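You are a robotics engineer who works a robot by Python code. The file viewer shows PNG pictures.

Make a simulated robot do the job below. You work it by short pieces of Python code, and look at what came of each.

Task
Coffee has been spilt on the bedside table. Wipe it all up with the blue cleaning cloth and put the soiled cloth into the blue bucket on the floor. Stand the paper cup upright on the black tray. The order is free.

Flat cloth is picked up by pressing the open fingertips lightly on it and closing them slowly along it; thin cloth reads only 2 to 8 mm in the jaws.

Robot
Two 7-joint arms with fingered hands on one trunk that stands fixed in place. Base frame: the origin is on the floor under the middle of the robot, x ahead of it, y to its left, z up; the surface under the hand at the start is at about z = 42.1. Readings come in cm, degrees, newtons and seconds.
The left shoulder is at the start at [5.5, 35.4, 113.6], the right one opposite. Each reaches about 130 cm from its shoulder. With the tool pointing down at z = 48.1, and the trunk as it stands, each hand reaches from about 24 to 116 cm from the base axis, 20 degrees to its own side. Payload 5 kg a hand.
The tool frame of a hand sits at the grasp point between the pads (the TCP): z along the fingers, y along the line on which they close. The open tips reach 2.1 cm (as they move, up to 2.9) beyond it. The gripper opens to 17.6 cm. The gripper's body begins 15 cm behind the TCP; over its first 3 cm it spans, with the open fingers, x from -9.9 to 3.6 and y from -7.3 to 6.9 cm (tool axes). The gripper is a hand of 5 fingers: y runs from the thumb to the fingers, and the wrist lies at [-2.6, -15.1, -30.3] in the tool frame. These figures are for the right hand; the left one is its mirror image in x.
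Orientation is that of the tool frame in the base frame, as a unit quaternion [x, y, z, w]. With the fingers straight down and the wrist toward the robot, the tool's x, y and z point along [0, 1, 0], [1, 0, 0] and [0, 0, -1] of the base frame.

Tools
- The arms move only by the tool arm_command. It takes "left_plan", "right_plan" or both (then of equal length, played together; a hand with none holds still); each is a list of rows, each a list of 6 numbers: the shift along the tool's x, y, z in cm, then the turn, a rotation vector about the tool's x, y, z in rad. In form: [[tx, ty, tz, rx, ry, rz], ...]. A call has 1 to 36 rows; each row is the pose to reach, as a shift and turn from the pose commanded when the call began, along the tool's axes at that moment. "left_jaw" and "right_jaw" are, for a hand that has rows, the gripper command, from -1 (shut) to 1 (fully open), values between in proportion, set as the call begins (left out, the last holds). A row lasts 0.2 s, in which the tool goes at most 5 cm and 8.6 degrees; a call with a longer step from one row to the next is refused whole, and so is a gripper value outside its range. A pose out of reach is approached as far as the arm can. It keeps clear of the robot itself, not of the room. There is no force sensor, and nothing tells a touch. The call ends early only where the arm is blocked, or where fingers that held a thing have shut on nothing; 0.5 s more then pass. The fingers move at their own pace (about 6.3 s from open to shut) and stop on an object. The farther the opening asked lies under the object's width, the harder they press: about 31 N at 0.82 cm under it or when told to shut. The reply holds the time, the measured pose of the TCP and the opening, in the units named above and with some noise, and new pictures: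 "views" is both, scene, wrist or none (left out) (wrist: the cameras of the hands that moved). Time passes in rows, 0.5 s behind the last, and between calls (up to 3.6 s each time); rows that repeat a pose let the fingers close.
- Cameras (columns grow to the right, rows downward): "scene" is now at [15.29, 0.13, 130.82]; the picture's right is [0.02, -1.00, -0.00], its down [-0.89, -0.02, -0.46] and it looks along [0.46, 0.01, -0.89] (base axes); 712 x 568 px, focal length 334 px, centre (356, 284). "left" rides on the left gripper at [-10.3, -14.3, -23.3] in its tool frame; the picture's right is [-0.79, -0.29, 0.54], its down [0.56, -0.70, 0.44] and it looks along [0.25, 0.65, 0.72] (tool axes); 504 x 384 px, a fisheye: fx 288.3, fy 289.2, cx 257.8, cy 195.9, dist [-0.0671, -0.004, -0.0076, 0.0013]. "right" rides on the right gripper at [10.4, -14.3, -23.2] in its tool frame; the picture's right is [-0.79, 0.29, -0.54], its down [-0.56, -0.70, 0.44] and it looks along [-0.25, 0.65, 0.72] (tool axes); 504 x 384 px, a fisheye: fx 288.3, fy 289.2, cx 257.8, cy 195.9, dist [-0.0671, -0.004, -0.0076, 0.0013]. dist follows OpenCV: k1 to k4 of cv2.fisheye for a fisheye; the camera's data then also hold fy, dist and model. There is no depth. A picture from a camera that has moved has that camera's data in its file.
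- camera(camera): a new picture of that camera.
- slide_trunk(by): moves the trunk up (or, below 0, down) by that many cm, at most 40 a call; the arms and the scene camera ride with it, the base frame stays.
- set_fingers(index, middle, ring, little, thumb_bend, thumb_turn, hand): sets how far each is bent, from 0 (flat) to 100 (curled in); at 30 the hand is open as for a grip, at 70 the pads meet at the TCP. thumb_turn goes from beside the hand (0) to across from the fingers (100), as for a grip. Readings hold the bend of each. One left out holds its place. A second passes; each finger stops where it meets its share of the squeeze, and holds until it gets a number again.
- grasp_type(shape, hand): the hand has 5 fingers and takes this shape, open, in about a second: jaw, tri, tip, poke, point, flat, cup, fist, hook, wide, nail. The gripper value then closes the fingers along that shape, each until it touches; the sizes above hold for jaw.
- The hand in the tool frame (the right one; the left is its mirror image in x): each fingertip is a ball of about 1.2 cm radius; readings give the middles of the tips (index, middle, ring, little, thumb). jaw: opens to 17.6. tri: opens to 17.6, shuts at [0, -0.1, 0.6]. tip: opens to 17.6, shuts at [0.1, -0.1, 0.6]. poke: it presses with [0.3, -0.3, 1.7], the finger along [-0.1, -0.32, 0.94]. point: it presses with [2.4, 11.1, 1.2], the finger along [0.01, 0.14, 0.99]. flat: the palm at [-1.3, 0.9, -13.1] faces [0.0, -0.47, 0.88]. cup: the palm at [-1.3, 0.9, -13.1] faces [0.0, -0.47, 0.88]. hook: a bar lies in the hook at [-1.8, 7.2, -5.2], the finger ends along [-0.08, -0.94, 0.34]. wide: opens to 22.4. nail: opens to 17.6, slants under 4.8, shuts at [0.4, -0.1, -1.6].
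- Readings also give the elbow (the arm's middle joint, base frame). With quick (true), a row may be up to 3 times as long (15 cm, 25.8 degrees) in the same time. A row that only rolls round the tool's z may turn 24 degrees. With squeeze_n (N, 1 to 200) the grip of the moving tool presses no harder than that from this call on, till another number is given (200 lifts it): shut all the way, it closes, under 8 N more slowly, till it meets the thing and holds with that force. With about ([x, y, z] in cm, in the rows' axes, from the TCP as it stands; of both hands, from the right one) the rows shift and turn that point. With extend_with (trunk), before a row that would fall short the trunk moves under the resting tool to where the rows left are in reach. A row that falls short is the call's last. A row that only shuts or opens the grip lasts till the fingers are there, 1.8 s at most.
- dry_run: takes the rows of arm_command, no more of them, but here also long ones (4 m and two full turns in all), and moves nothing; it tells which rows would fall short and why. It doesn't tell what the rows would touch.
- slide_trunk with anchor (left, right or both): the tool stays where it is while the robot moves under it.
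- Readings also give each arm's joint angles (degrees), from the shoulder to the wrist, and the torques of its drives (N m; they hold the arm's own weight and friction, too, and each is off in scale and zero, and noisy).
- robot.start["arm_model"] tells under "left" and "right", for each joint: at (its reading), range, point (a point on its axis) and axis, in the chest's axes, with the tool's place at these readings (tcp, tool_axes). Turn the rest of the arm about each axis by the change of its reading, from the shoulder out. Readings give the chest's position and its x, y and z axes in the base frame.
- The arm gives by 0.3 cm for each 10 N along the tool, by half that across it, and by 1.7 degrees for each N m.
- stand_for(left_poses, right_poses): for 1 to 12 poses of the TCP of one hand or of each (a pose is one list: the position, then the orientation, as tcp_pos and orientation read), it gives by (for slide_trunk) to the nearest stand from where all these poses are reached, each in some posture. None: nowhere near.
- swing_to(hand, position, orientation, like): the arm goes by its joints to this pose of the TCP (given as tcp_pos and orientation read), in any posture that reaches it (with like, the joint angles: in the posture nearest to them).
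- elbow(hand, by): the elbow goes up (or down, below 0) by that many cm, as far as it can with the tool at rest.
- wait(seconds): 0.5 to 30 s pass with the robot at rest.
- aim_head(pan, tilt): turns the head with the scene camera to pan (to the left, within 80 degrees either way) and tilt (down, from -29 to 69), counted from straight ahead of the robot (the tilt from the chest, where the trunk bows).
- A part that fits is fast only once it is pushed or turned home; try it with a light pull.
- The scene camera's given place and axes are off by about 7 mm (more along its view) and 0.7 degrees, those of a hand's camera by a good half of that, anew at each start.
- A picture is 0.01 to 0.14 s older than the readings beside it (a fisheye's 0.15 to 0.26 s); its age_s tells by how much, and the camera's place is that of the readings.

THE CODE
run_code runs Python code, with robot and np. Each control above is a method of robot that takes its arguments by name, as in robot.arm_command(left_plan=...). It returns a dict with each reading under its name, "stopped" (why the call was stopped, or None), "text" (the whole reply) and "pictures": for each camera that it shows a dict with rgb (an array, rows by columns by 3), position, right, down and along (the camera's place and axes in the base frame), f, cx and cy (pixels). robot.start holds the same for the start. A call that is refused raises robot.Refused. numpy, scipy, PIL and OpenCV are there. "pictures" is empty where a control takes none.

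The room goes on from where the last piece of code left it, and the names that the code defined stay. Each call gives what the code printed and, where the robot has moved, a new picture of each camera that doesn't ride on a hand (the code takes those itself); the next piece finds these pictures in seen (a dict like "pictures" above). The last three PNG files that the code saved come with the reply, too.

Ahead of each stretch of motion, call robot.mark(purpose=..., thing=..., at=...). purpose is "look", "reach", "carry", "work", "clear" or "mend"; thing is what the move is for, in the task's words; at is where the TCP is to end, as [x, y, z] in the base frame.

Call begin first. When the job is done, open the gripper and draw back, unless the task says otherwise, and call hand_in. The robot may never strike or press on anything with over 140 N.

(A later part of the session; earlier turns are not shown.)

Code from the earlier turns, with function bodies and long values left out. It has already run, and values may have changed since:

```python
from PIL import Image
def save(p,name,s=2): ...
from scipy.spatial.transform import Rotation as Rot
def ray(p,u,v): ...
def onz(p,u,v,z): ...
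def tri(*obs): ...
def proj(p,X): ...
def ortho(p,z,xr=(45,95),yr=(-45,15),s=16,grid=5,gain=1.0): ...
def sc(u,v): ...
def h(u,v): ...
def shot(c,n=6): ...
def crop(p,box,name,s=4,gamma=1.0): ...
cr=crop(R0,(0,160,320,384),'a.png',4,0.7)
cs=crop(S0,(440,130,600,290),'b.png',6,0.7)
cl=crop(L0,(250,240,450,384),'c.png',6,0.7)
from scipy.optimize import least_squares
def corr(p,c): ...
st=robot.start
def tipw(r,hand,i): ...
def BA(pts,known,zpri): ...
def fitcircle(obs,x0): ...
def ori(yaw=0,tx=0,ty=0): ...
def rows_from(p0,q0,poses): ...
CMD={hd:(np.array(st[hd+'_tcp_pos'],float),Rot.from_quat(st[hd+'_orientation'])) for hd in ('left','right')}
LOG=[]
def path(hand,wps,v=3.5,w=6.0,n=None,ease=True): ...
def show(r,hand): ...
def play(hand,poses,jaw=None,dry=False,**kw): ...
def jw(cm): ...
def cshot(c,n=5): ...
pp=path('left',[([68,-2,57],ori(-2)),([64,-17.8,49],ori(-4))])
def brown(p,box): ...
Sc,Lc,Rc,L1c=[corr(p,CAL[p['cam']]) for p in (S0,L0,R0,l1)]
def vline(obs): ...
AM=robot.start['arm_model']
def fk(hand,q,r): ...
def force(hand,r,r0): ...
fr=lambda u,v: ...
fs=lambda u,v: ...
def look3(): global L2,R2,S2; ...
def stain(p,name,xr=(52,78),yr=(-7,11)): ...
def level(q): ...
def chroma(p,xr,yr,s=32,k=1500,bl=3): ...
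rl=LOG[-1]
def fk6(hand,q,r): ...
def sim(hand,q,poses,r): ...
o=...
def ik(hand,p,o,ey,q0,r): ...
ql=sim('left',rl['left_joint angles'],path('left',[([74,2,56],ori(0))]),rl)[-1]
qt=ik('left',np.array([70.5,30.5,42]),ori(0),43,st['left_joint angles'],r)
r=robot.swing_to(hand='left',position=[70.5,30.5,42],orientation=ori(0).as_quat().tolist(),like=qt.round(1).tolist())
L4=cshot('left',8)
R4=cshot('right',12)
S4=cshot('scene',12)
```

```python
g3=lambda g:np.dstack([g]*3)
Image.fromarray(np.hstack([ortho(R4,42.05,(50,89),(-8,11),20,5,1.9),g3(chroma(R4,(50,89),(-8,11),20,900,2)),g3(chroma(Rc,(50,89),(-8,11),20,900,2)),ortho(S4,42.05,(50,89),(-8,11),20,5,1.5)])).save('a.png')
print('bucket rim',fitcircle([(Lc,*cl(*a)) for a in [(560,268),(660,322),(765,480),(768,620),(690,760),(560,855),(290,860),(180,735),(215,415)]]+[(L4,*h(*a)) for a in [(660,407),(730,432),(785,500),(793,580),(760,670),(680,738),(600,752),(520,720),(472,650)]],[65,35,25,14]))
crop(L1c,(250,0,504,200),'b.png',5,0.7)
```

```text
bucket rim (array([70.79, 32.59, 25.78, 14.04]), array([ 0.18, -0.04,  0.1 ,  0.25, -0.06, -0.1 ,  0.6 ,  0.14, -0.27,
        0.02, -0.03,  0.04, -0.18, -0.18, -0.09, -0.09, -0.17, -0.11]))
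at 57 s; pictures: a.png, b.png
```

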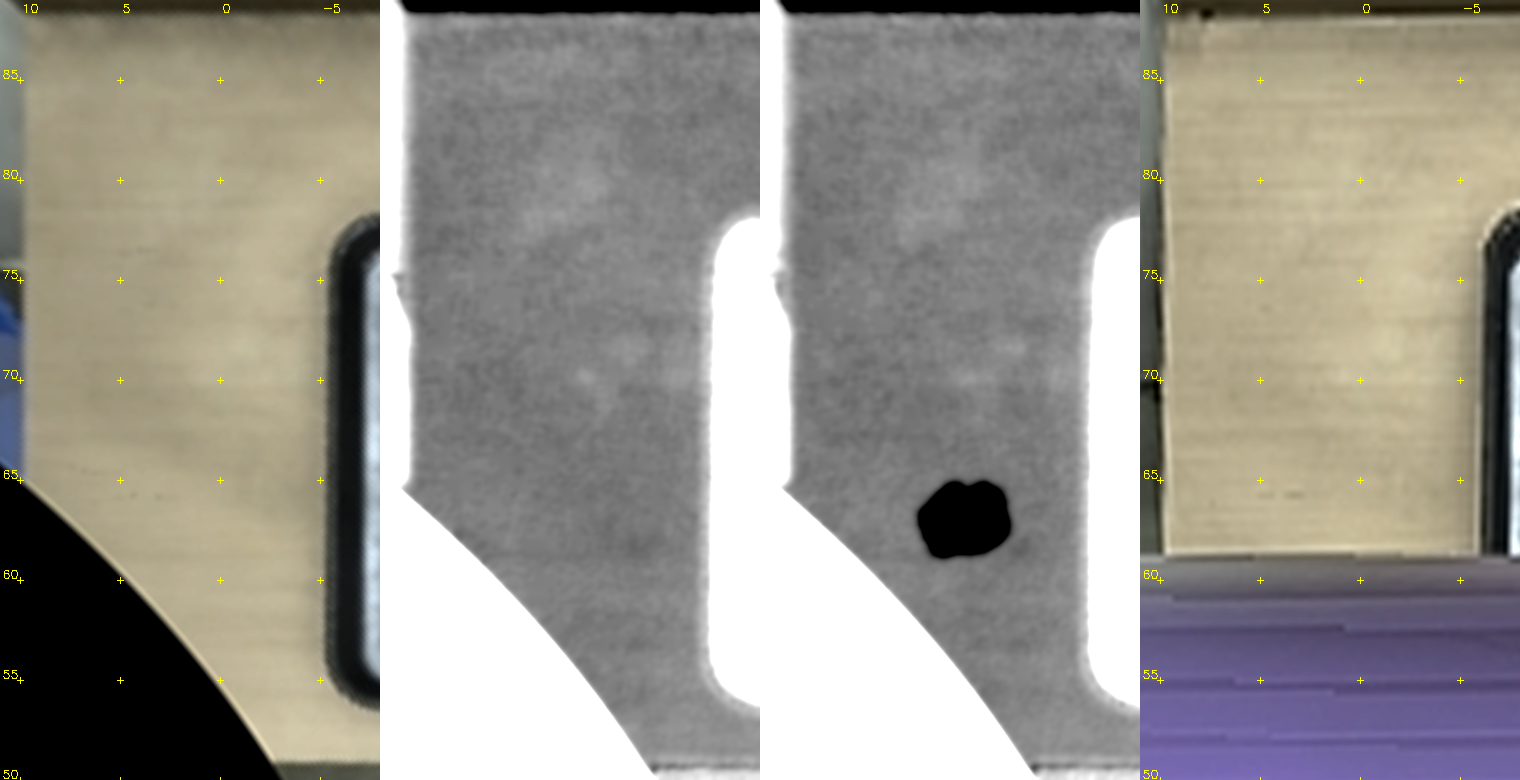

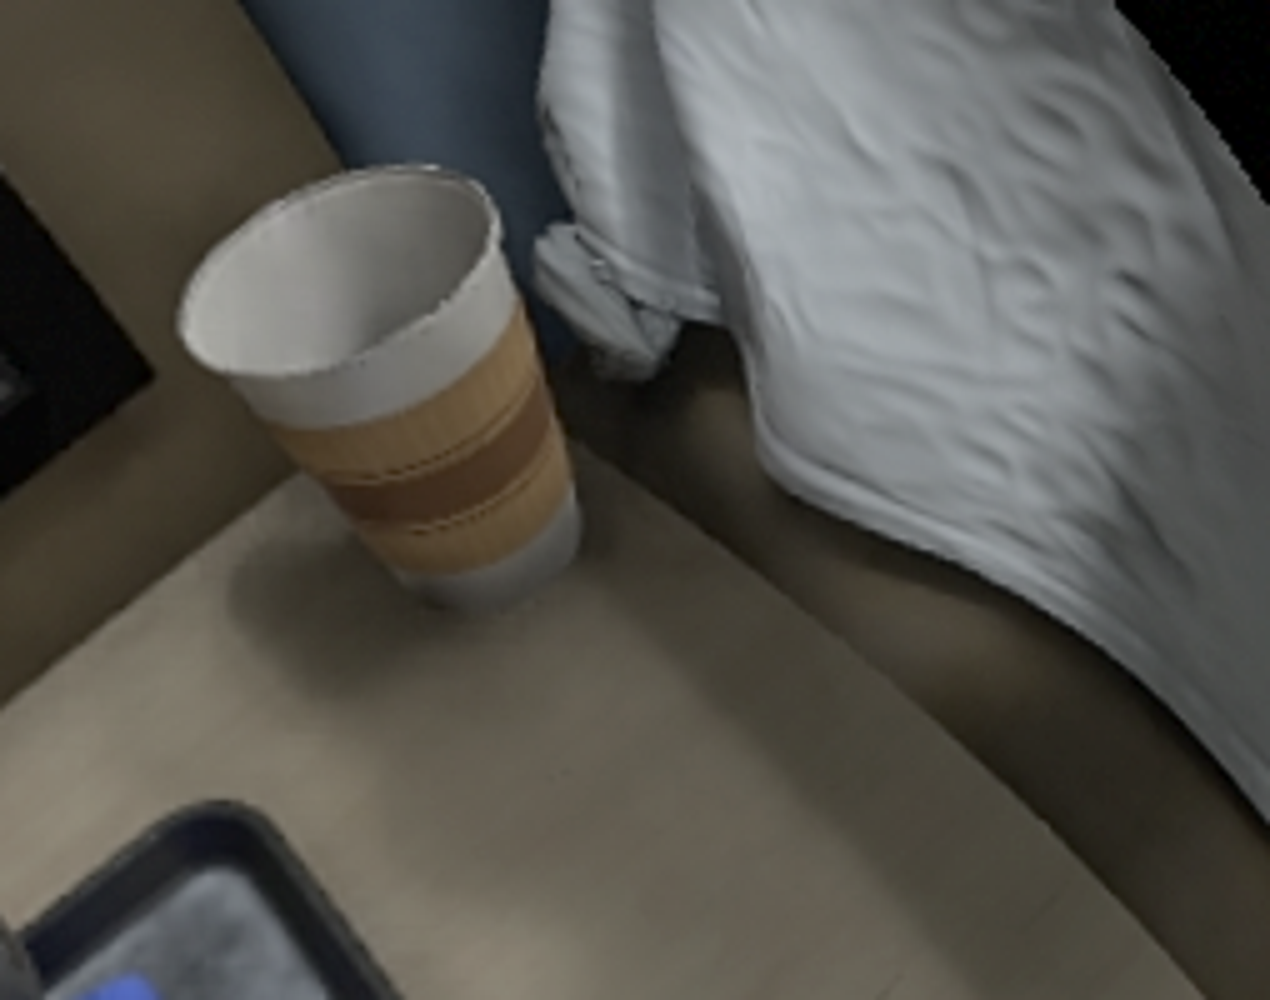

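```python
rl=LOG[-1]
cb=lambda u,v:(250+(u+.5)/5-.5,(v+.5)/5-.5)
print('bedding',tri((L1c,*cb(560,225)),(Rc,*cr(1010,362)),(Sc,*cs(405,492))),tri((L1c,*cb(720,322)),(Rc,*cr(997,482)),(Sc,*cs(437,605))),tri((L1c,*cb(768,465)),(Rc,*cr(895,545))))
def ikz(hand,p,o,ez,q0,r):
    def f(q):
        P_,A_,T,O=fk6(hand,q,r);return np.r_[T-p,np.degrees((o*O.inv()).as_rotvec()),0.3*(P_[3][2]-ez)]
    return least_squares(f,q0).x
for yaw,ty in ((-50,10),(-60,15),(-70,20),(-80,25)):
    o=ori(yaw,0,ty);G=np.array([79.6,-37.2,52.3])
    print(yaw,ty,'z',o.apply([0,0,1]).round(2))
    print('  ',{n:(G+o.apply(v)).round(1).tolist() for n,v in dict(idx=[1.1,7,.7],idxj=[1.3,8.3,-6],mid=[-1.9,7,.7],ring=[-4.8,7,0],ringo=[-4.8,10,0],lit=[-7.5,7,-2.3],th=[0,-7.2,.5],cam=[10.4,-14.3,-23.2]).items()})
    for ez in (82,88,94):
        q=ikz('right',G,o,ez,rl['right_joint angles'],rl);print('   ',q.round(0),fk6('right',q,rl)[0][3].round(0))
    print('  ',play('right',[(G+[0,0,8],o),(G,o)],dry=True).split('\n')[0])
```

```text
bedding (array([ 83.12, -45.39,  47.92]), [0.43, 0.5, 0.16]) (array([ 78.31, -47.55,  44.94]), [0.12, 0.21, 0.1]) (array([ 72.1 , -43.38,  45.64]), [0.08, 0.08])
-50 10 z [ 0.13  0.11 -0.98]
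   {'idx': [85.0, -41.8, 51.8], 'idxj': [85.1, -43.4, 58.4], 'mid': [82.8, -43.7, 51.3], 'ring': [80.5, -45.6, 51.5], 'ringo': [82.4, -47.9, 51.5], 'lit': [78.1, -47.6, 53.3], 'th': [75.0, -31.6, 51.8], 'cam': [75.2, -22.3, 77.0]}
    [  45.   38.  -56.  101. -167.   90.  -78.] [ 32. -64.  82.]
    [  56.   42.  -71.  101. -160.   87.  -69.] [ 35. -66.  88.]
    [  67.   44.  -87.  101. -154.   83.  -60.] [ 39. -67.  94.]
   every row is in reach
-60 15 z [ 0.22  0.13 -0.97]
   {'idx': [84.2, -42.6, 51.9], 'idxj': [83.5, -44.5, 58.4], 'mid': [81.7, -44.1, 51.1], 'ring': [79.1, -45.6, 51.1], 'ringo': [80.6, -48.2, 51.1], 'lit': [76.3, -47.2, 52.6], 'th': [76.1, -30.9, 51.8], 'cam': [75.9, -22.8, 77.4]}
    [  45.   38.  -59.  101. -169.   93.  -65.] [ 32. -64.  82.]
    [  56.   42.  -74.  101. -161.   90.  -56.] [ 36. -66.  88.]
    [  68.   43.  -89.  101. -155.   87.  -47.] [ 39. -67.  94.]
   every row is in reach
-70 20 z [ 0.32  0.12 -0.94]
   {'idx': [83.2, -43.3, 52.0], 'idxj': [81.7, -45.3, 58.4], 'mid': [80.5, -44.3, 51.0], 'ring': [77.8, -45.3, 50.7], 'ringo': [78.8, -48.1, 50.7], 'lit': [74.6, -46.5, 51.9], 'th': [77.3, -30.4, 51.8], 'cam': [76.4, -23.1, 77.7]}
    [  46.   37.  -62.  101. -170.   96.  -52.] [ 33. -63.  82.]
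    [  57.   40.  -77.  101. -162.   94.  -42.] [ 37. -65.  88.]
    [  69.   41.  -92.  101. -155.   91.  -34.] [ 40. -65.  94.]
   every row is in reach
-80 25 z [ 0.42  0.07 -0.91]
   {'idx': [82.1, -43.9, 52.1], 'idxj': [79.7, -45.6, 58.3], 'mid': [79.4, -44.3, 50.9], 'ring': [76.5, -44.8, 50.3], 'ringo': [77.1, -47.8, 50.3], 'lit': [73.2, -45.4, 51.2], 'th': [78.6, -30.1, 51.8], 'cam': [76.7, -23.2, 77.7]}
    [  48.   35.  -65.  100. -172.  101.  -39.] [ 34. -62.  82.]
    [  59.   38.  -80.  100. -163.   98.  -29.] [ 38. -63.  88.]
    [  70.   39.  -95.  100. -154.   95.  -20.] [ 42. -64.  94.]
   every row is in reach
at 57 s; pictures: scene
```

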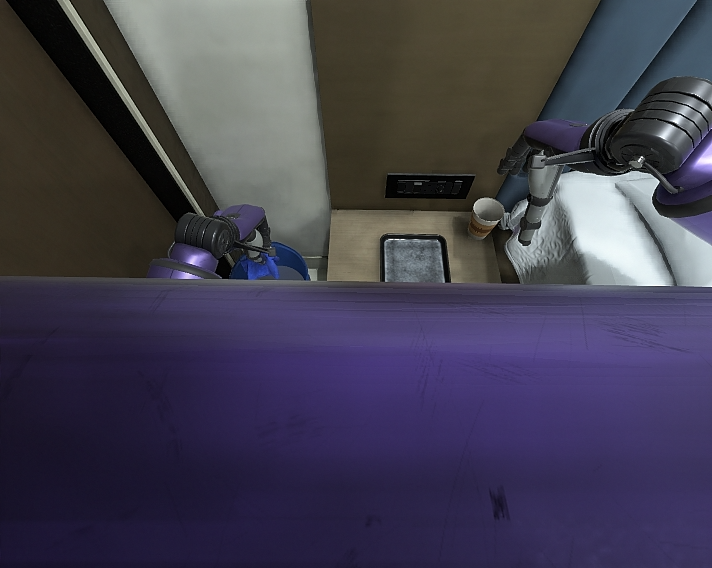

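```python
def play2(pl,pr,lj=None,rj=None,dry=False,**kw):
    a=dict(left_plan=rows_from(*CMD['left'],pl),right_plan=rows_from(*CMD['right'],pr))
    if dry: return robot.dry_run(**a)['text']
    if lj is not None:a['left_jaw']=float(lj)
    if rj is not None:a['right_jaw']=float(rj)
    r=robot.arm_command(**a,**kw);LOG.append(r)
    for hd,p in (('left',pl),('right',pr)):
        CMD[hd]=(np.array(p[-1][0],float),p[-1][1]);show(r,hd)
        if r['stopped']: CMD[hd]=(np.array(r[hd+'_tcp_pos'],float),Rot.from_quat(r[hd+'_orientation']))
    return r
oc=ori(-68,0,15)
pr=path('right',[([77.8,-37.2,60],oc)],n=15);pl=path('left',[([71.3,31,31],ori(0))],n=15)
t=play2(pl,pr,dry=True);print(t)
if 'every row' in t:
    robot.mark(purpose='reach',thing='paper cup',at=[77.8,-37.2,60])
    r=robot.grasp_type(shape='tri',hand='right');show(r,'right')
    robot.mark(purpose='carry',thing='soiled cloth into the blue bucket (the right hand reaches for the paper cup)',at=[71.3,31,31])
    r=play2(pl,pr,rj=jw(11.8))
    L5,R5,S5=cshot('left'),cshot('right'),cshot('scene')
    crop(L5,(0,0,504,384),'l.png',2,0.75);f5=crop(R5,(100,100,420,384),'r.png',4,0.7);crop(S5,(440,130,600,290),'s.png',6,0.7)
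```

```text
every row is in reach
left fingertips at the last pose, as now bent (base frame): [[72.6, 30.0, 30.3], [72.5, 33.0, 30.2], [71.9, 35.8, 30.9], [72.2, 38.4, 33.1], [69.1, 31.0, 30.5]]
right fingertips at the last pose, as now bent (base frame): [[82.6, -46.0, 59.8], [79.9, -47.1, 59.0], [77.2, -48.3, 58.9], [73.9, -49.3, 61.3], [74.0, -27.8, 59.7]]
t 58.0 stopped None | tcp [66.98, -34.88, 71.67] err [-0.01 -0.01  0.05] rot err [ 0.08 -0.08  0.16] width 17.4
   fingertips [[1.54, 9.98, 0.66], [-1.46, 10.0, 0.72], [-4.46, -1.38, -9.0], [-6.43, -1.47, -9.89], [0.03, -10.15, 0.37]]
   bend [31.0, 30.0, 93.0, 93.0, 31.0, 97.0]
   joint angles [43.3, 53.9, -41.6, 131.4, -144.9, 88.1, -124.0]
   joint torques [46.38, 18.89, 28.76, 13.89, -4.3, -3.34, 0.02]
   elbow [25.75, -74.04, 89.23]
t 62.2 stopped None | tcp [71.29, 31.1, 30.97] err [-0.01  0.1  -0.03] rot err [ 0.08 -0.08  0.16] width 0.21
   fingertips [[-0.99, 1.35, 0.75], [2.02, 1.1, 0.76], [4.76, 0.57, 0.09], [7.4, 0.9, -2.15], [0.03, -2.2, 0.47]]
   bend [69.0, 70.0, 71.0, 71.0, 67.0, 100.0]
   joint angles [10.0, 13.0, -15.8, 92.5, 1.4, -54.9, 19.6]
   joint torques [38.44, 2.98, 7.06, 33.64, -1.26, 4.61, -0.21]
   elbow [10.9, 45.86, 65.01]
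t 62.2 stopped None | tcp [77.65, -37.26, 60.12] err [-0.15 -0.06  0.12] rot err [ 0.27 -0.08 -0.06] width 11.82
   fingertips [[1.5, 7.14, 0.66], [-1.47, 7.2, 0.78], [-4.27, -1.19, -9.56], [-6.27, -1.35, -10.79], [0.06, -7.34, 0.44]]
   bend [43.0, 43.0, 95.0, 96.0, 43.0, 99.0]
   joint angles [58.8, 42.3, -69.9, 110.0, -157.3, 104.4, -50.5]
   joint torques [58.06, 11.43, 28.69, 13.43, -5.04, 1.26, -0.13]
   elbow [36.55, -66.51, 89.9]
at 62 s; pictures: scene, l.png, r.png, s.png
```

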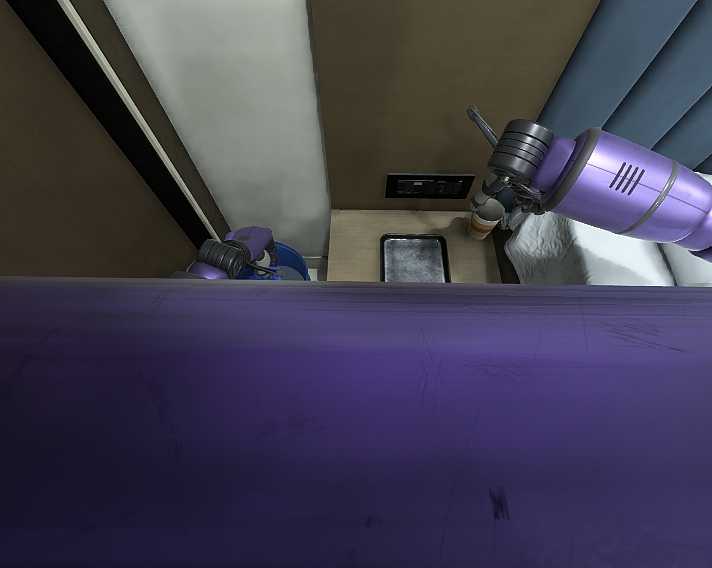

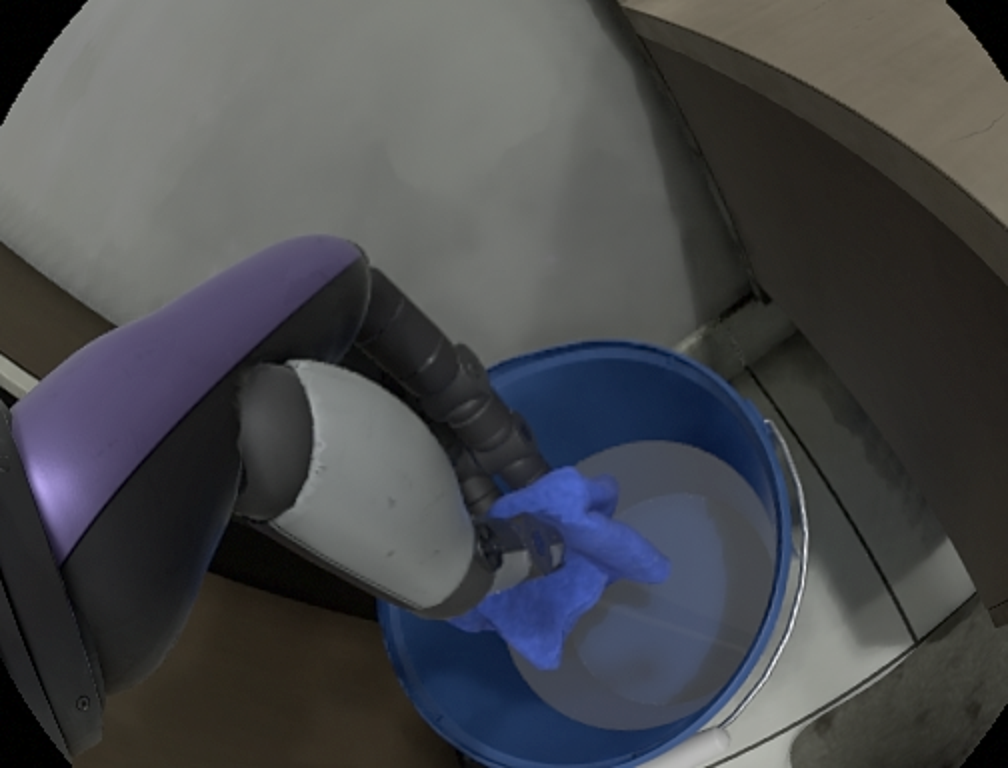

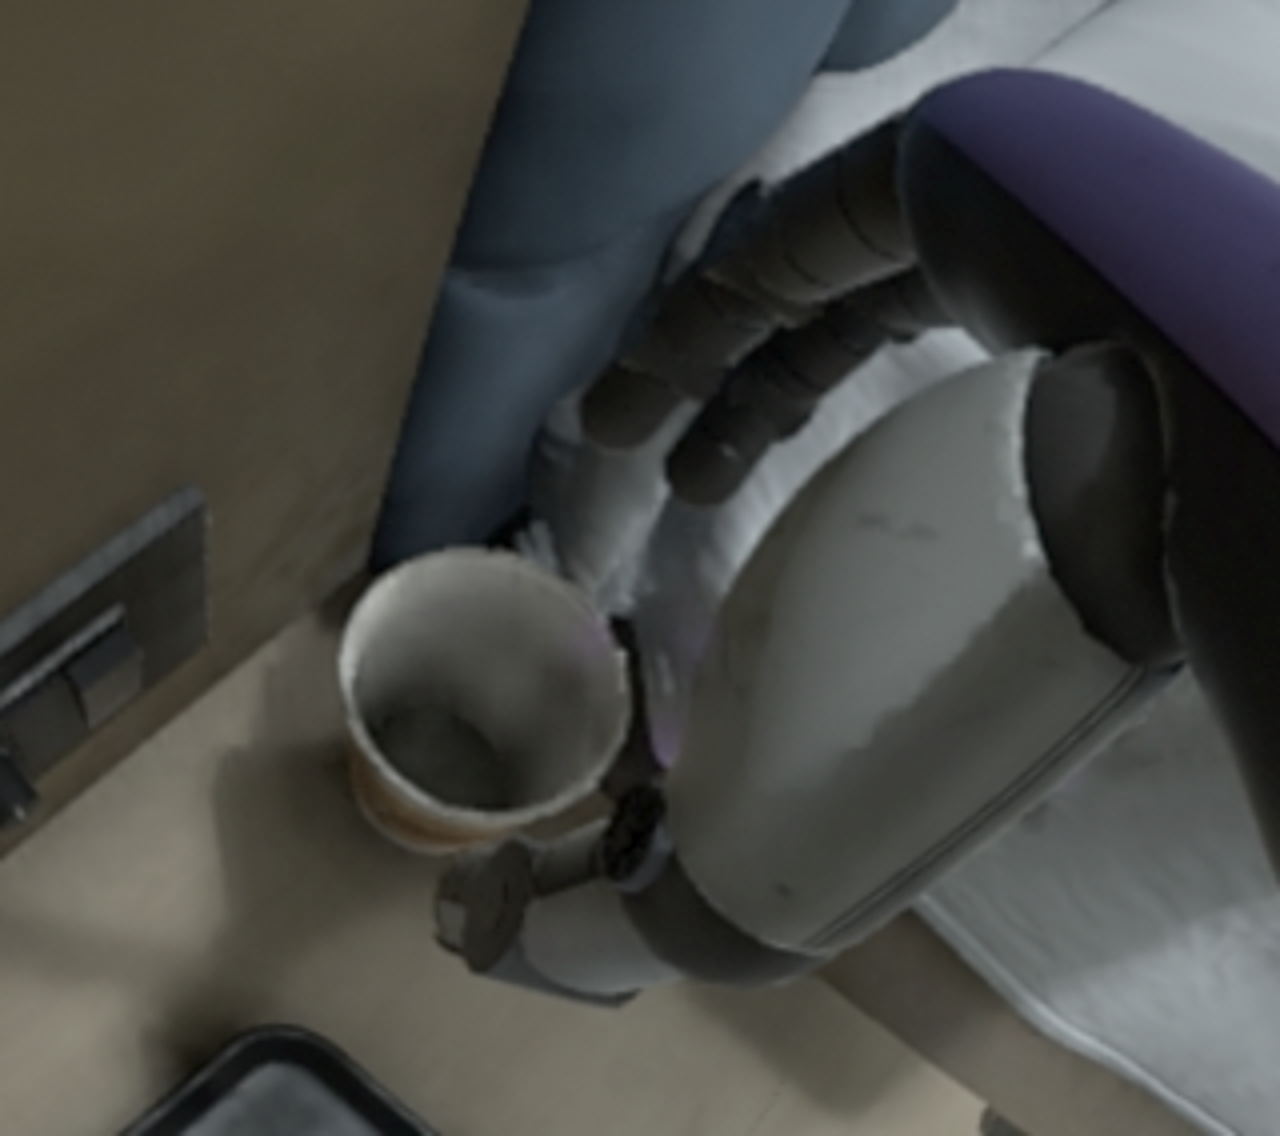

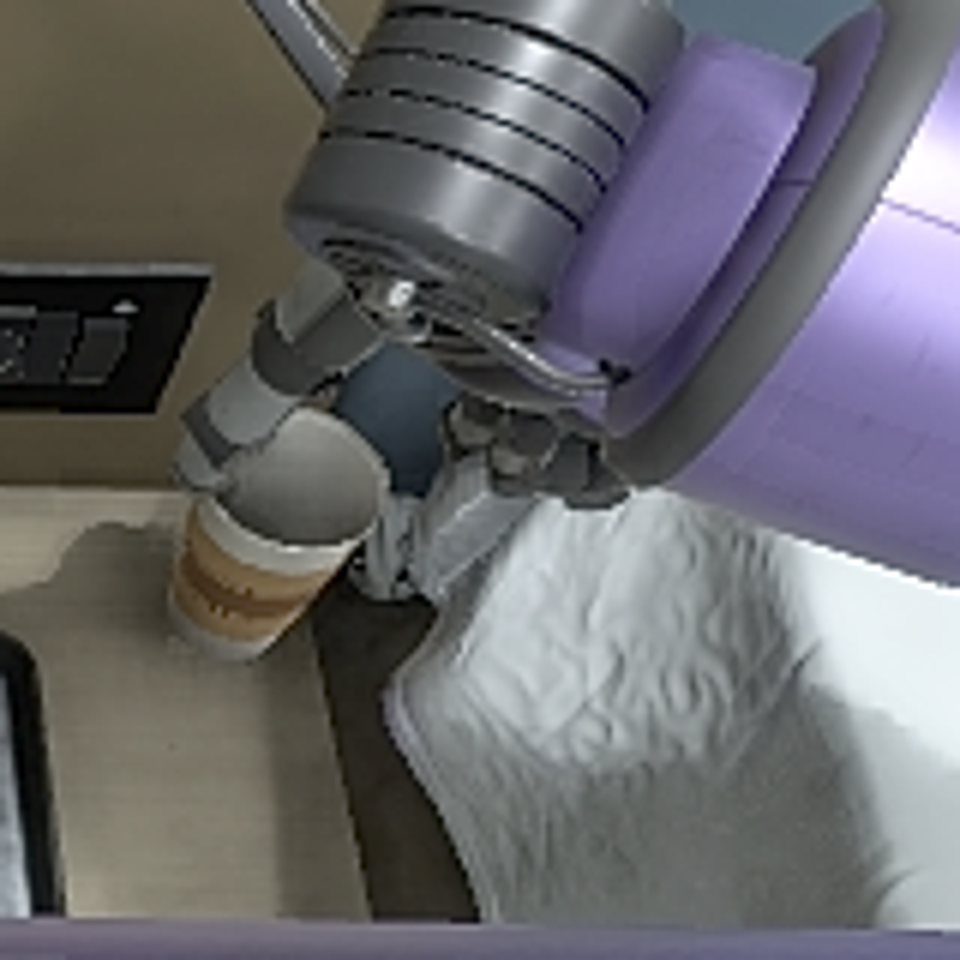

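```python
robot.mark(purpose='clear',thing='soiled cloth in the blue bucket',at=[70,29,46])
pl=[CMD['left']]+path('left',[([71.3,30.8,36],ori(0)),([70,29,46],ori(0))],v=2)
r=play('left',pl,jaw=jw(10))
L5=cshot('left');crop(L5,(0,0,504,384),'l.png',2,0.75)
rim5=[(R5,*f5(*a)) for a in [(470,546),(550,568),(610,630),(632,695),(606,772),(540,820),(470,828),(395,790),(350,725),(338,660),(375,583)]]
print(fitcircle(rim5+[(Rc,*cr(*a)) for a in [(890,208),(955,232),(1001,320),(975,385),(920,403),(860,372),(823,300),(835,238)]],[79,-37,53,4.4]))
print(fitcircle(rim5+[(L1c,*h(*a)) for a in [(571,128),(590,93),(630,71),(670,66),(700,88),(680,124),(640,146),(597,151)]],[79,-37,53,4.4]))
print([((proj(R5,tipw(r,'right',i))-[100,100]+.5)*4).round() for i in (0,1,4)])
print('cushion seam',tri((R5,*f5(450,268)),(Sc,*cs(412,268))),[onz(R5,*f5(*a),57).round(1) for a in [(450,268),(540,268),(620,235),(690,195)]])
```

```text
t 66.1 stopped None | tcp [70.06, 29.02, 45.94] err [ 0.06  0.02 -0.06] rot err [ 0.16 -0.16  0.  ] width 9.98
   fingertips [[-1.03, 6.26, 0.66], [1.97, 6.3, 0.71], [4.77, 6.29, 0.03], [7.37, 6.8, -2.1], [-0.11, -6.5, 0.58]]
   bend [47.0, 47.0, 47.0, 47.0, 47.0, 100.0]
   joint angles [11.1, 13.3, -15.3, 110.6, 2.1, -73.9, 19.5]
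   joint torques [39.63, 3.28, 7.37, 32.0, -1.44, 4.52, -0.16]
   elbow [11.65, 45.92, 65.29]
(array([ 79.67, -37.26,  53.38,   4.57]), array([ 0.07,  0.05, -0.05,  0.04, -0.05,  0.03,  0.19,  0.08, -0.04,
        0.02,  0.03, -0.01, -0.05, -0.07, -0.04,  0.07, -0.07, -0.15,
       -0.07]))
(array([ 79.66, -37.22,  53.43,   4.63]), array([ 0.01, -0.  , -0.1 , -0.02, -0.11, -0.04,  0.11, -0.01, -0.11,
       -0.05, -0.03, -0.09,  0.18,  0.09, -0.04, -0.01,  0.13,  0.14,
       -0.03]))
[array([620., 415.]), array([699., 470.]), array([496., 905.])]
cushion seam (array([ 89.  , -43.39,  58.34]), [0.67, 0.67]) [array([ 90. , -45.3,  57. ]), array([ 88.2, -47.9,  57. ]), array([ 87.5, -51.6,  57. ]), array([ 87.3, -55.7,  57. ])]
at 66 s; pictures: scene, l.png
```

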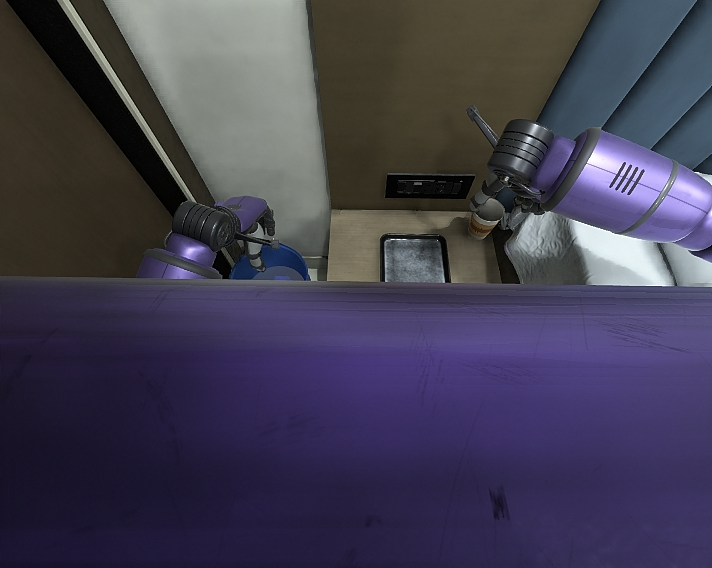

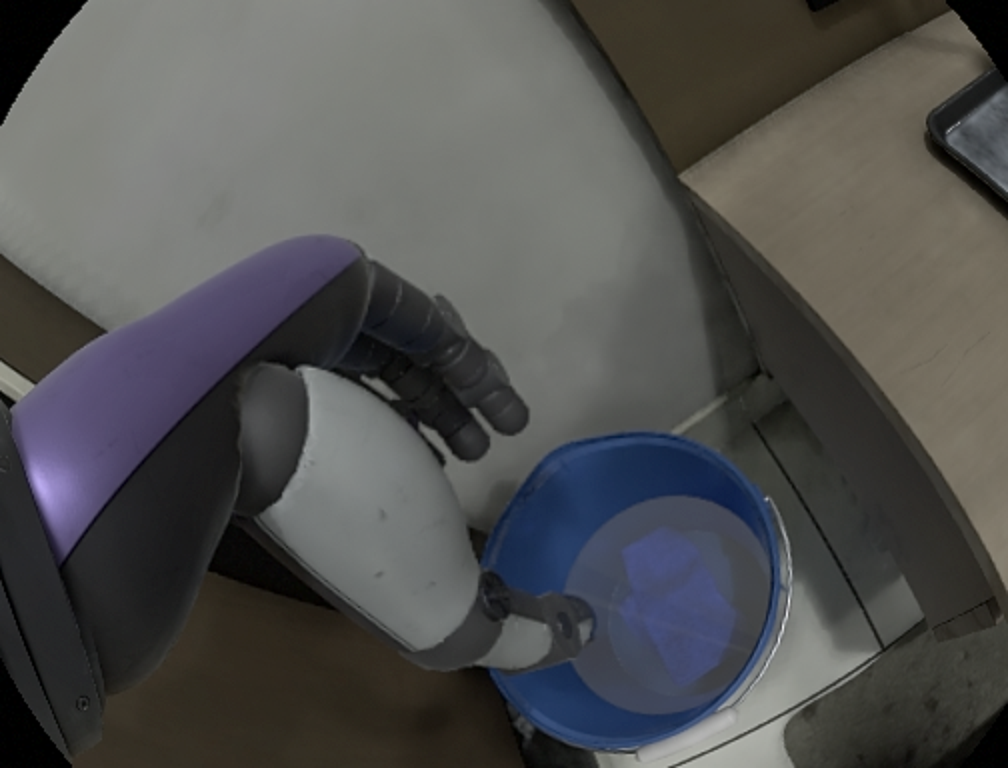

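```python
G=np.array([79.66,-37.24,51.2])-oc.apply([0,-0.1,0.6])
robot.mark(purpose='reach',thing='paper cup',at=G.round(1).tolist())
r=play('right',path('right',[(G+[-0.3,0,4],oc),(G,oc)],v=1.5))
R6=cshot('right');crop(R6,(100,100,420,384),'a.png',3,0.7)
if not r['stopped'] and np.linalg.norm(np.array(r['right_tcp_pos'])-G)<0.35:
    r=play('right',[CMD['right']],jaw=-1,squeeze_n=4)
    R7=cshot('right');crop(R7,(100,100,420,384),'b.png',3,0.7)
```

```text
t 68.1 stopped None | tcp [79.52, -37.18, 51.95] err [-0.03  0.21  0.17] rot err [ 0.14 -0.1   0.03] width 11.82
   fingertips [[1.5, 7.14, 0.66], [-1.47, 7.2, 0.78], [-4.27, -1.19, -9.56], [-6.27, -1.35, -10.79], [0.03, -7.29, 0.49]]
   bend [43.0, 43.0, 95.0, 96.0, 43.0, 99.0]
   joint angles [67.1, 41.0, -87.8, 101.5, -153.6, 93.4, -40.5]
   joint torques [61.16, 9.36, 29.19, 10.81, -4.87, 2.37, -0.11]
   elbow [39.86, -65.5, 93.12]
t 73.3 stopped None | tcp [79.29, -37.13, 51.88] err [-0.26  0.26  0.1 ] rot err [0.11 0.02 0.14] width 3.64
   fingertips [[1.53, 4.32, 0.66], [-1.45, 0.55, 0.54], [-4.32, -1.24, -10.29], [-6.32, -1.35, -11.4], [-0.02, -3.94, 0.52]]
   bend [56.0, 71.0, 97.0, 99.0, 58.0, 100.0]
   joint angles [67.1, 41.1, -87.8, 101.6, -153.6, 93.5, -40.5]
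   joint torques [62.12, 8.4, 29.9, 10.58, -5.02, 1.76, -0.04]
   elbow [39.74, -65.41, 93.04]
at 73 s; pictures: scene, a.png, b.png
```

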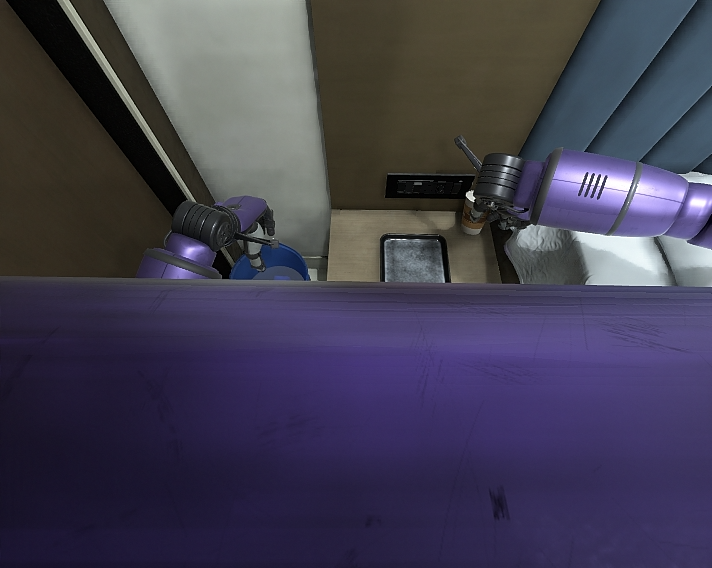

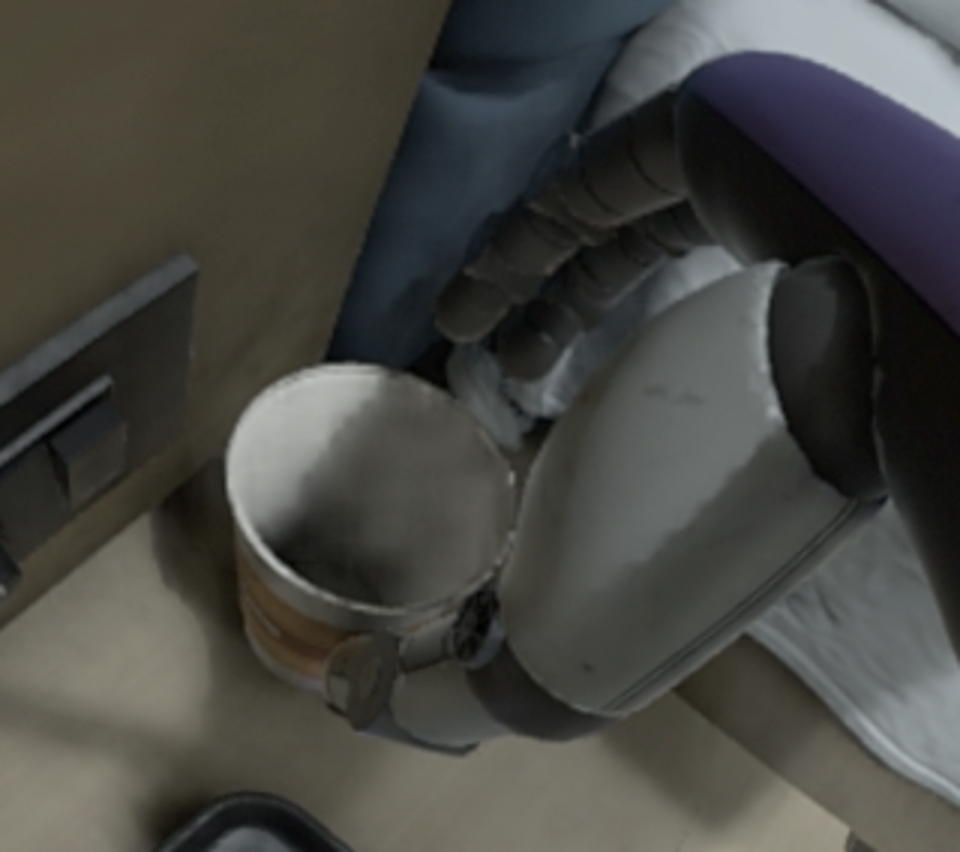

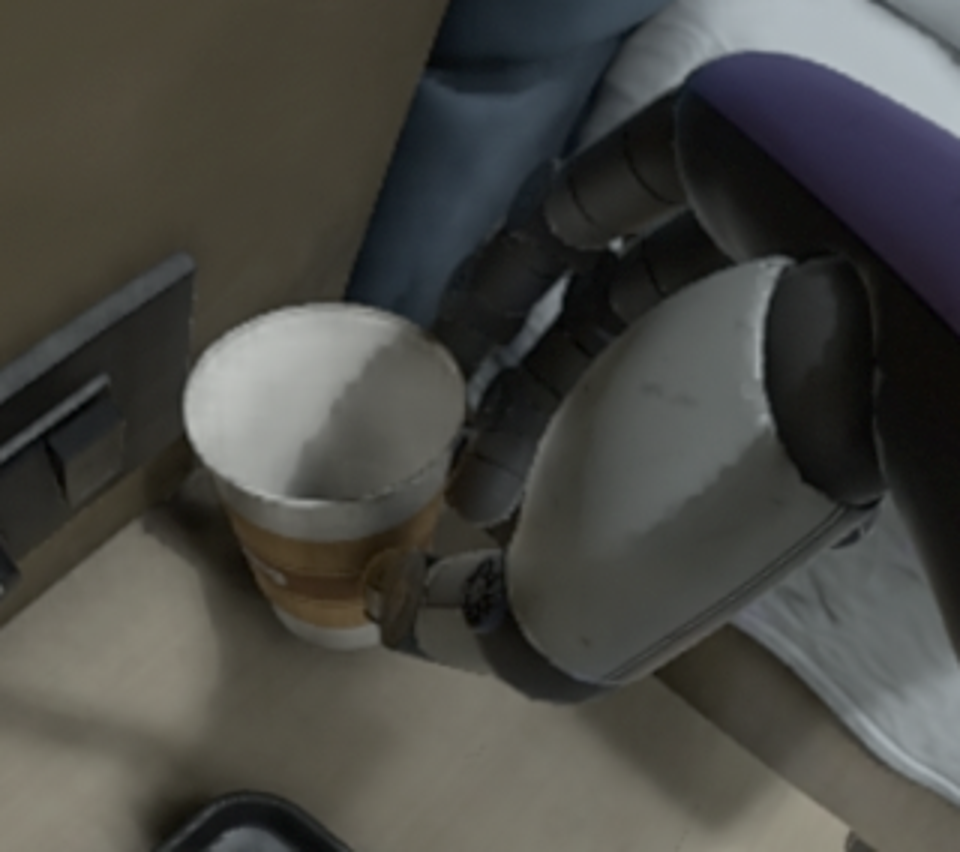

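```python
R8,S8=cshot('right',8),cshot('scene',8)
f8=crop(R8,(140,170,300,340),'a.png',6,0.7)
g8=crop(S8,(445,175,525,250),'b.png',12,0.7)
print([tipw(r,'right',i).round(1) for i in (0,1,4)],R8['position'])
print(r['text'])
```

```text
[array([ 82.4, -40.5,  51.6]), array([ 78.3, -38.1,  51. ]), array([ 77.9, -33.4,  51.4])] [ 77.76694822 -23.03826654  77.22974988]
time: 73.3
left_tcp_pos: [70.03, 29.01, 45.95]
left_orientation: [0.707, 0.707, -0.002, 0.0]
left_grip_width: 9.98
left_shape: jaw
left_bend: [47.0, 47.0, 47.0, 47.0, 47.0, 100.0]
left_fingertips: [[-1.03, 6.26, 0.66], [1.97, 6.3, 0.71], [4.77, 6.29, 0.03], [7.37, 6.8, -2.1], [-0.11, -6.5, 0.58]]
left_joint angles: [11.0, 13.3, -15.3, 110.6, 2.1, -74.0, 19.5]
left_joint torques: [39.14, 1.69, 8.83, 32.43, -1.18, 4.72, 0.03]
left_elbow: [11.75, 45.97, 65.35]
right_tcp_pos: [79.29, -37.13, 51.88]
right_orientation: [0.973, 0.188, 0.128, -0.026]
right_grip_width: 3.64
right_shape: tri
right_bend: [56.0, 71.0, 97.0, 99.0, 58.0, 100.0]
right_fingertips: [[1.53, 4.32, 0.66], [-1.45, 0.55, 0.54], [-4.32, -1.24, -10.29], [-6.32, -1.35, -11.4], [-0.02, -3.94, 0.52]]
right_joint angles: [67.1, 41.1, -87.8, 101.6, -153.6, 93.5, -40.5]
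right_joint torques: [62.12, 8.4, 29.9, 10.58, -5.02, 1.76, -0.04]
right_elbow: [39.74, -65.41, 93.04]
right joints allow a turn about the tool's z of: [280.0, -30.0]
trunk travel left (down, up): [-29.6, 50.5]
chest position: [5.03, 0.05, 113.75]
chest axes: [[0.9884, 0.0, -0.1517], [0.0, 1.0, 0.0001], [0.1517, -0.0001, 0.9884]]
head pan, tilt: [1.2, 61.6]
at 73 s; pictures: a.png, b.png
```

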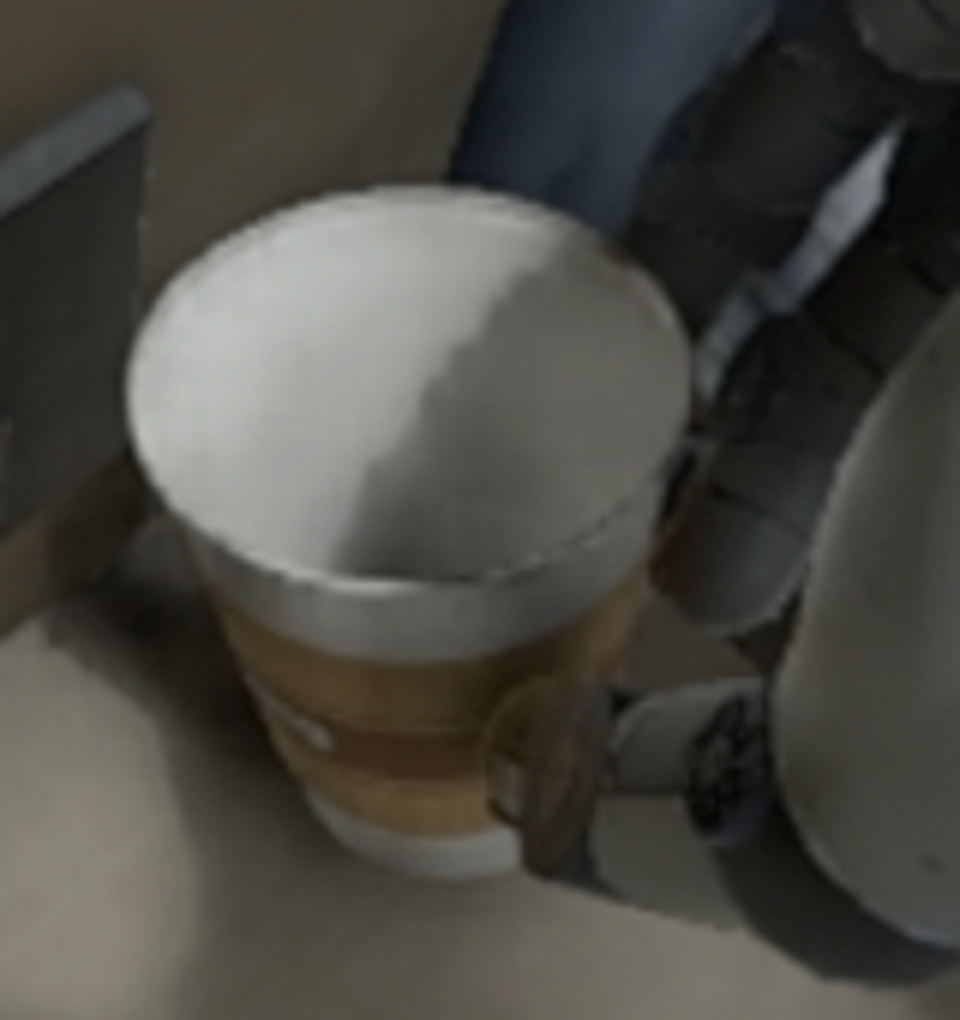

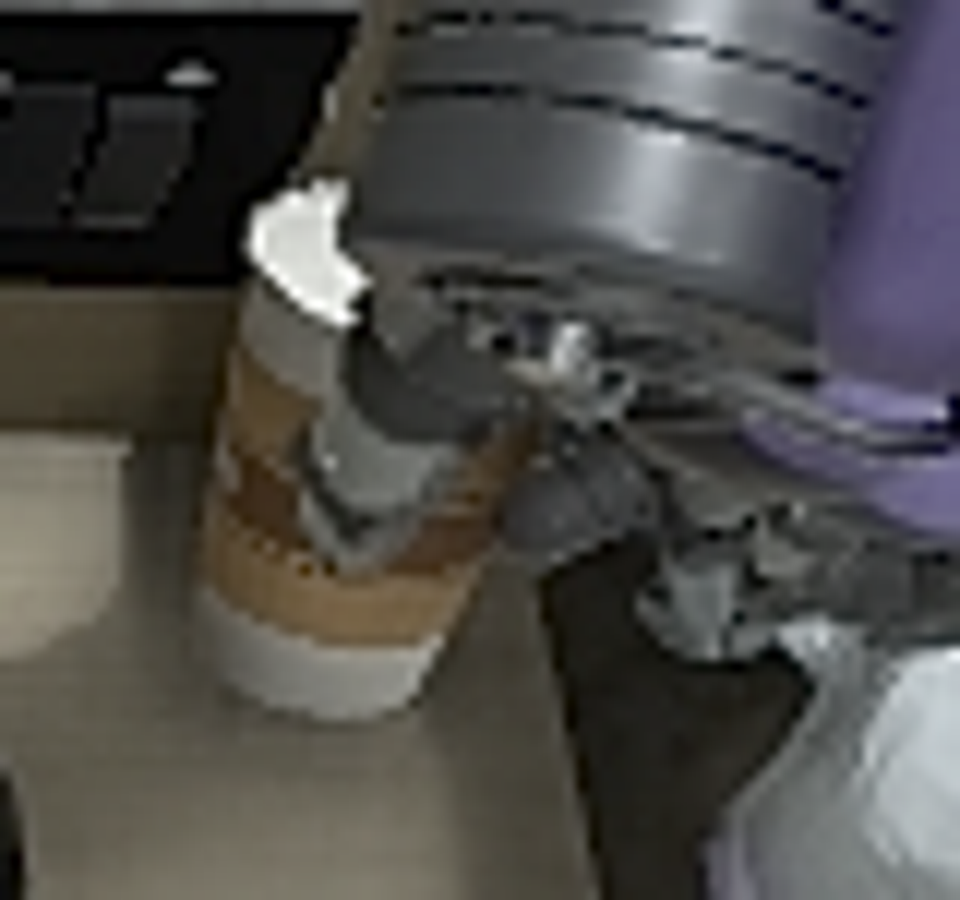

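```python
def circ(c,a,rad,n=240):
    a=a/np.linalg.norm(a);u=np.cross(a,[1,0,0]);u/=np.linalg.norm(u);v=np.cross(a,u);t=np.linspace(0,2*np.pi,n)
    return c+rad*(np.outer(np.cos(t),u)+np.outer(np.sin(t),v))
def rdist(p,u,v,c,a,rad):
    o,d=ray(p,u,v);X=o+d*((c-o)@a)/(d@a);return np.linalg.norm(X-c)-rad
# base radius from the earlier views
C0=np.array([79.66,-37.24,42.05]);up=np.array([0,0,1.])
print('rb',[round(rdist(L1c,*cb(*a),C0,up,0),2) for a in [(420,598),(470,616),(530,598),(575,555)]],[round(rdist(Sc,*cs(*a),C0,up,0),2) for a in [(175,635),(220,660),(262,652)]],[round(rdist(Rc,*cr(*a),C0,up,0),2) for a in [(770,390),(790,420),(825,436)]])
def fitcup(rim,base,x0=(83,-36,53,0.1,0),H=11.35,rb=3.0):
    def un(x):
        a=np.array([x[3],x[4],1.]);return x[:3],a/np.linalg.norm(a)
    def f(x):
        c,a=un(x);return [rdist(p,u,v,c,a,4.6) for p,u,v in rim]+[rdist(p,u,v,c-H*a,a,rb) for p,u,v in base]
    o=least_squares(f,x0);c,a=un(o.x)
    print('rim c',c.round(2),'axis',a.round(3),'tilt',np.degrees(np.arccos(a[2])).round(1),'base c',(c-H*a).round(2),'low',circ(c-H*a,a,rb)[:,2].min().round(2),'xmax',circ(c,a,4.6)[:,0].max().round(2),'res',np.round(o.fun,2));return c,a
rim8=[(R8,*f8(*a)) for a in [(125,390),(165,290),(280,210),(420,183),(560,212),(660,290),(693,380),(655,480),(560,560),(400,597),(260,570),(160,490)]]+[(S8,*g8(*a)) for a in [(246,235),(270,198),(325,180)]]
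base8=[(R8,*f8(*a)) for a in [(325,835),(380,868),(450,880),(510,870)]]+[(S8,*g8(*a)) for a in [(215,665),(270,705),(340,722),(410,700)]]
c8,a8=fitcup(rim8,base8)
fitcup(rim8[:12],[],x0=np.r_[c8,a8[:2]])
for i in (0,1,4):
    T=tipw(r,'right',i);d=T-c8;hh=d@a8;print(i,'depth',round(hh,2),'radial',round(np.linalg.norm(d-hh*a8),2),(d-hh*a8).round(2))
```

```text
rb [np.float64(2.77), np.float64(2.75), np.float64(2.7), np.float64(2.9)] [np.float64(2.85), np.float64(2.96), np.float64(3.1)] [np.float64(2.74), np.float64(2.96), np.float64(3.28)]
rim c [ 84.1  -35.46  53.67] axis [ 0.368 -0.046  0.929] tilt 21.8 base c [ 79.92 -34.94  43.13] low 42.01 xmax 88.38 res [-0.01  0.    0.01  0.03 -0.08 -0.16 -0.1  -0.08  0.04  0.07  0.04 -0.05
 -0.14 -0.09  0.02  0.24  0.11  0.05  0.06 -0.42 -0.1   0.16  0.05]
rim c [ 84.22 -35.63  53.21] axis [ 0.344 -0.032  0.939] tilt 20.2 base c [ 80.32 -35.27  42.56] low 41.52 xmax 88.54 res [ 0.02  0.01 -0.02  0.02 -0.   -0.01  0.03 -0.03  0.01  0.01  0.01 -0.04]
0 depth -2.28 radial 5.24 [-0.83 -5.17  0.07]
1 depth -4.5 radial 5.23 [-4.12 -2.86  1.49]
4 depth -4.49 radial 5.22 [-4.52  1.82  1.88]
at 73 s; pictures: none, as the robot has not moved
```

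```python
robot.mark(purpose='mend',thing='paper cup',at=CMD['right'][0].round(1).tolist())
r=robot.set_fingers(ring=47,hand='right');LOG.append(r);show(r,'right');print(r['text'][-200:])
R9=cshot('right');crop(R9,(100,100,420,384),'a.png',3,0.7)
S9=cshot('scene');crop(S9,(445,175,545,255),'b.png',9,0.7)
```

```text
t 74.5 stopped None | tcp [79.3, -37.12, 51.89] err [-0.25  0.27  0.11] rot err [-0.   -0.01  0.13] width 6.8
   fingertips [[1.5, 4.25, 0.73], [-1.45, 0.55, 0.54], [-4.56, -1.27, -10.15], [-6.37, -1.21, -11.67], [0.0, -3.9, 0.47]]
   bend [56.0, 71.0, 97.0, 100.0, 58.0, 100.0]
   joint angles [67.1, 41.1, -87.8, 101.6, -153.6, 93.5, -40.5]
   joint torques [62.15, 7.58, 29.63, 10.12, -5.19, 1.62, -0.03]
   elbow [39.96, -65.2, 93.3]
, -65.2, 93.3]
trunk travel left (down, up): [-29.6, 50.5]
chest position: [5.03, 0.05, 113.75]
chest axes: [[0.9884, 0.0, -0.1517], [0.0, 1.0, 0.0], [0.1517, 0.0, 0.9884]]
head pan, tilt: [1.2, 61.6]
at 75 s; pictures: scene, a.png, b.png
```

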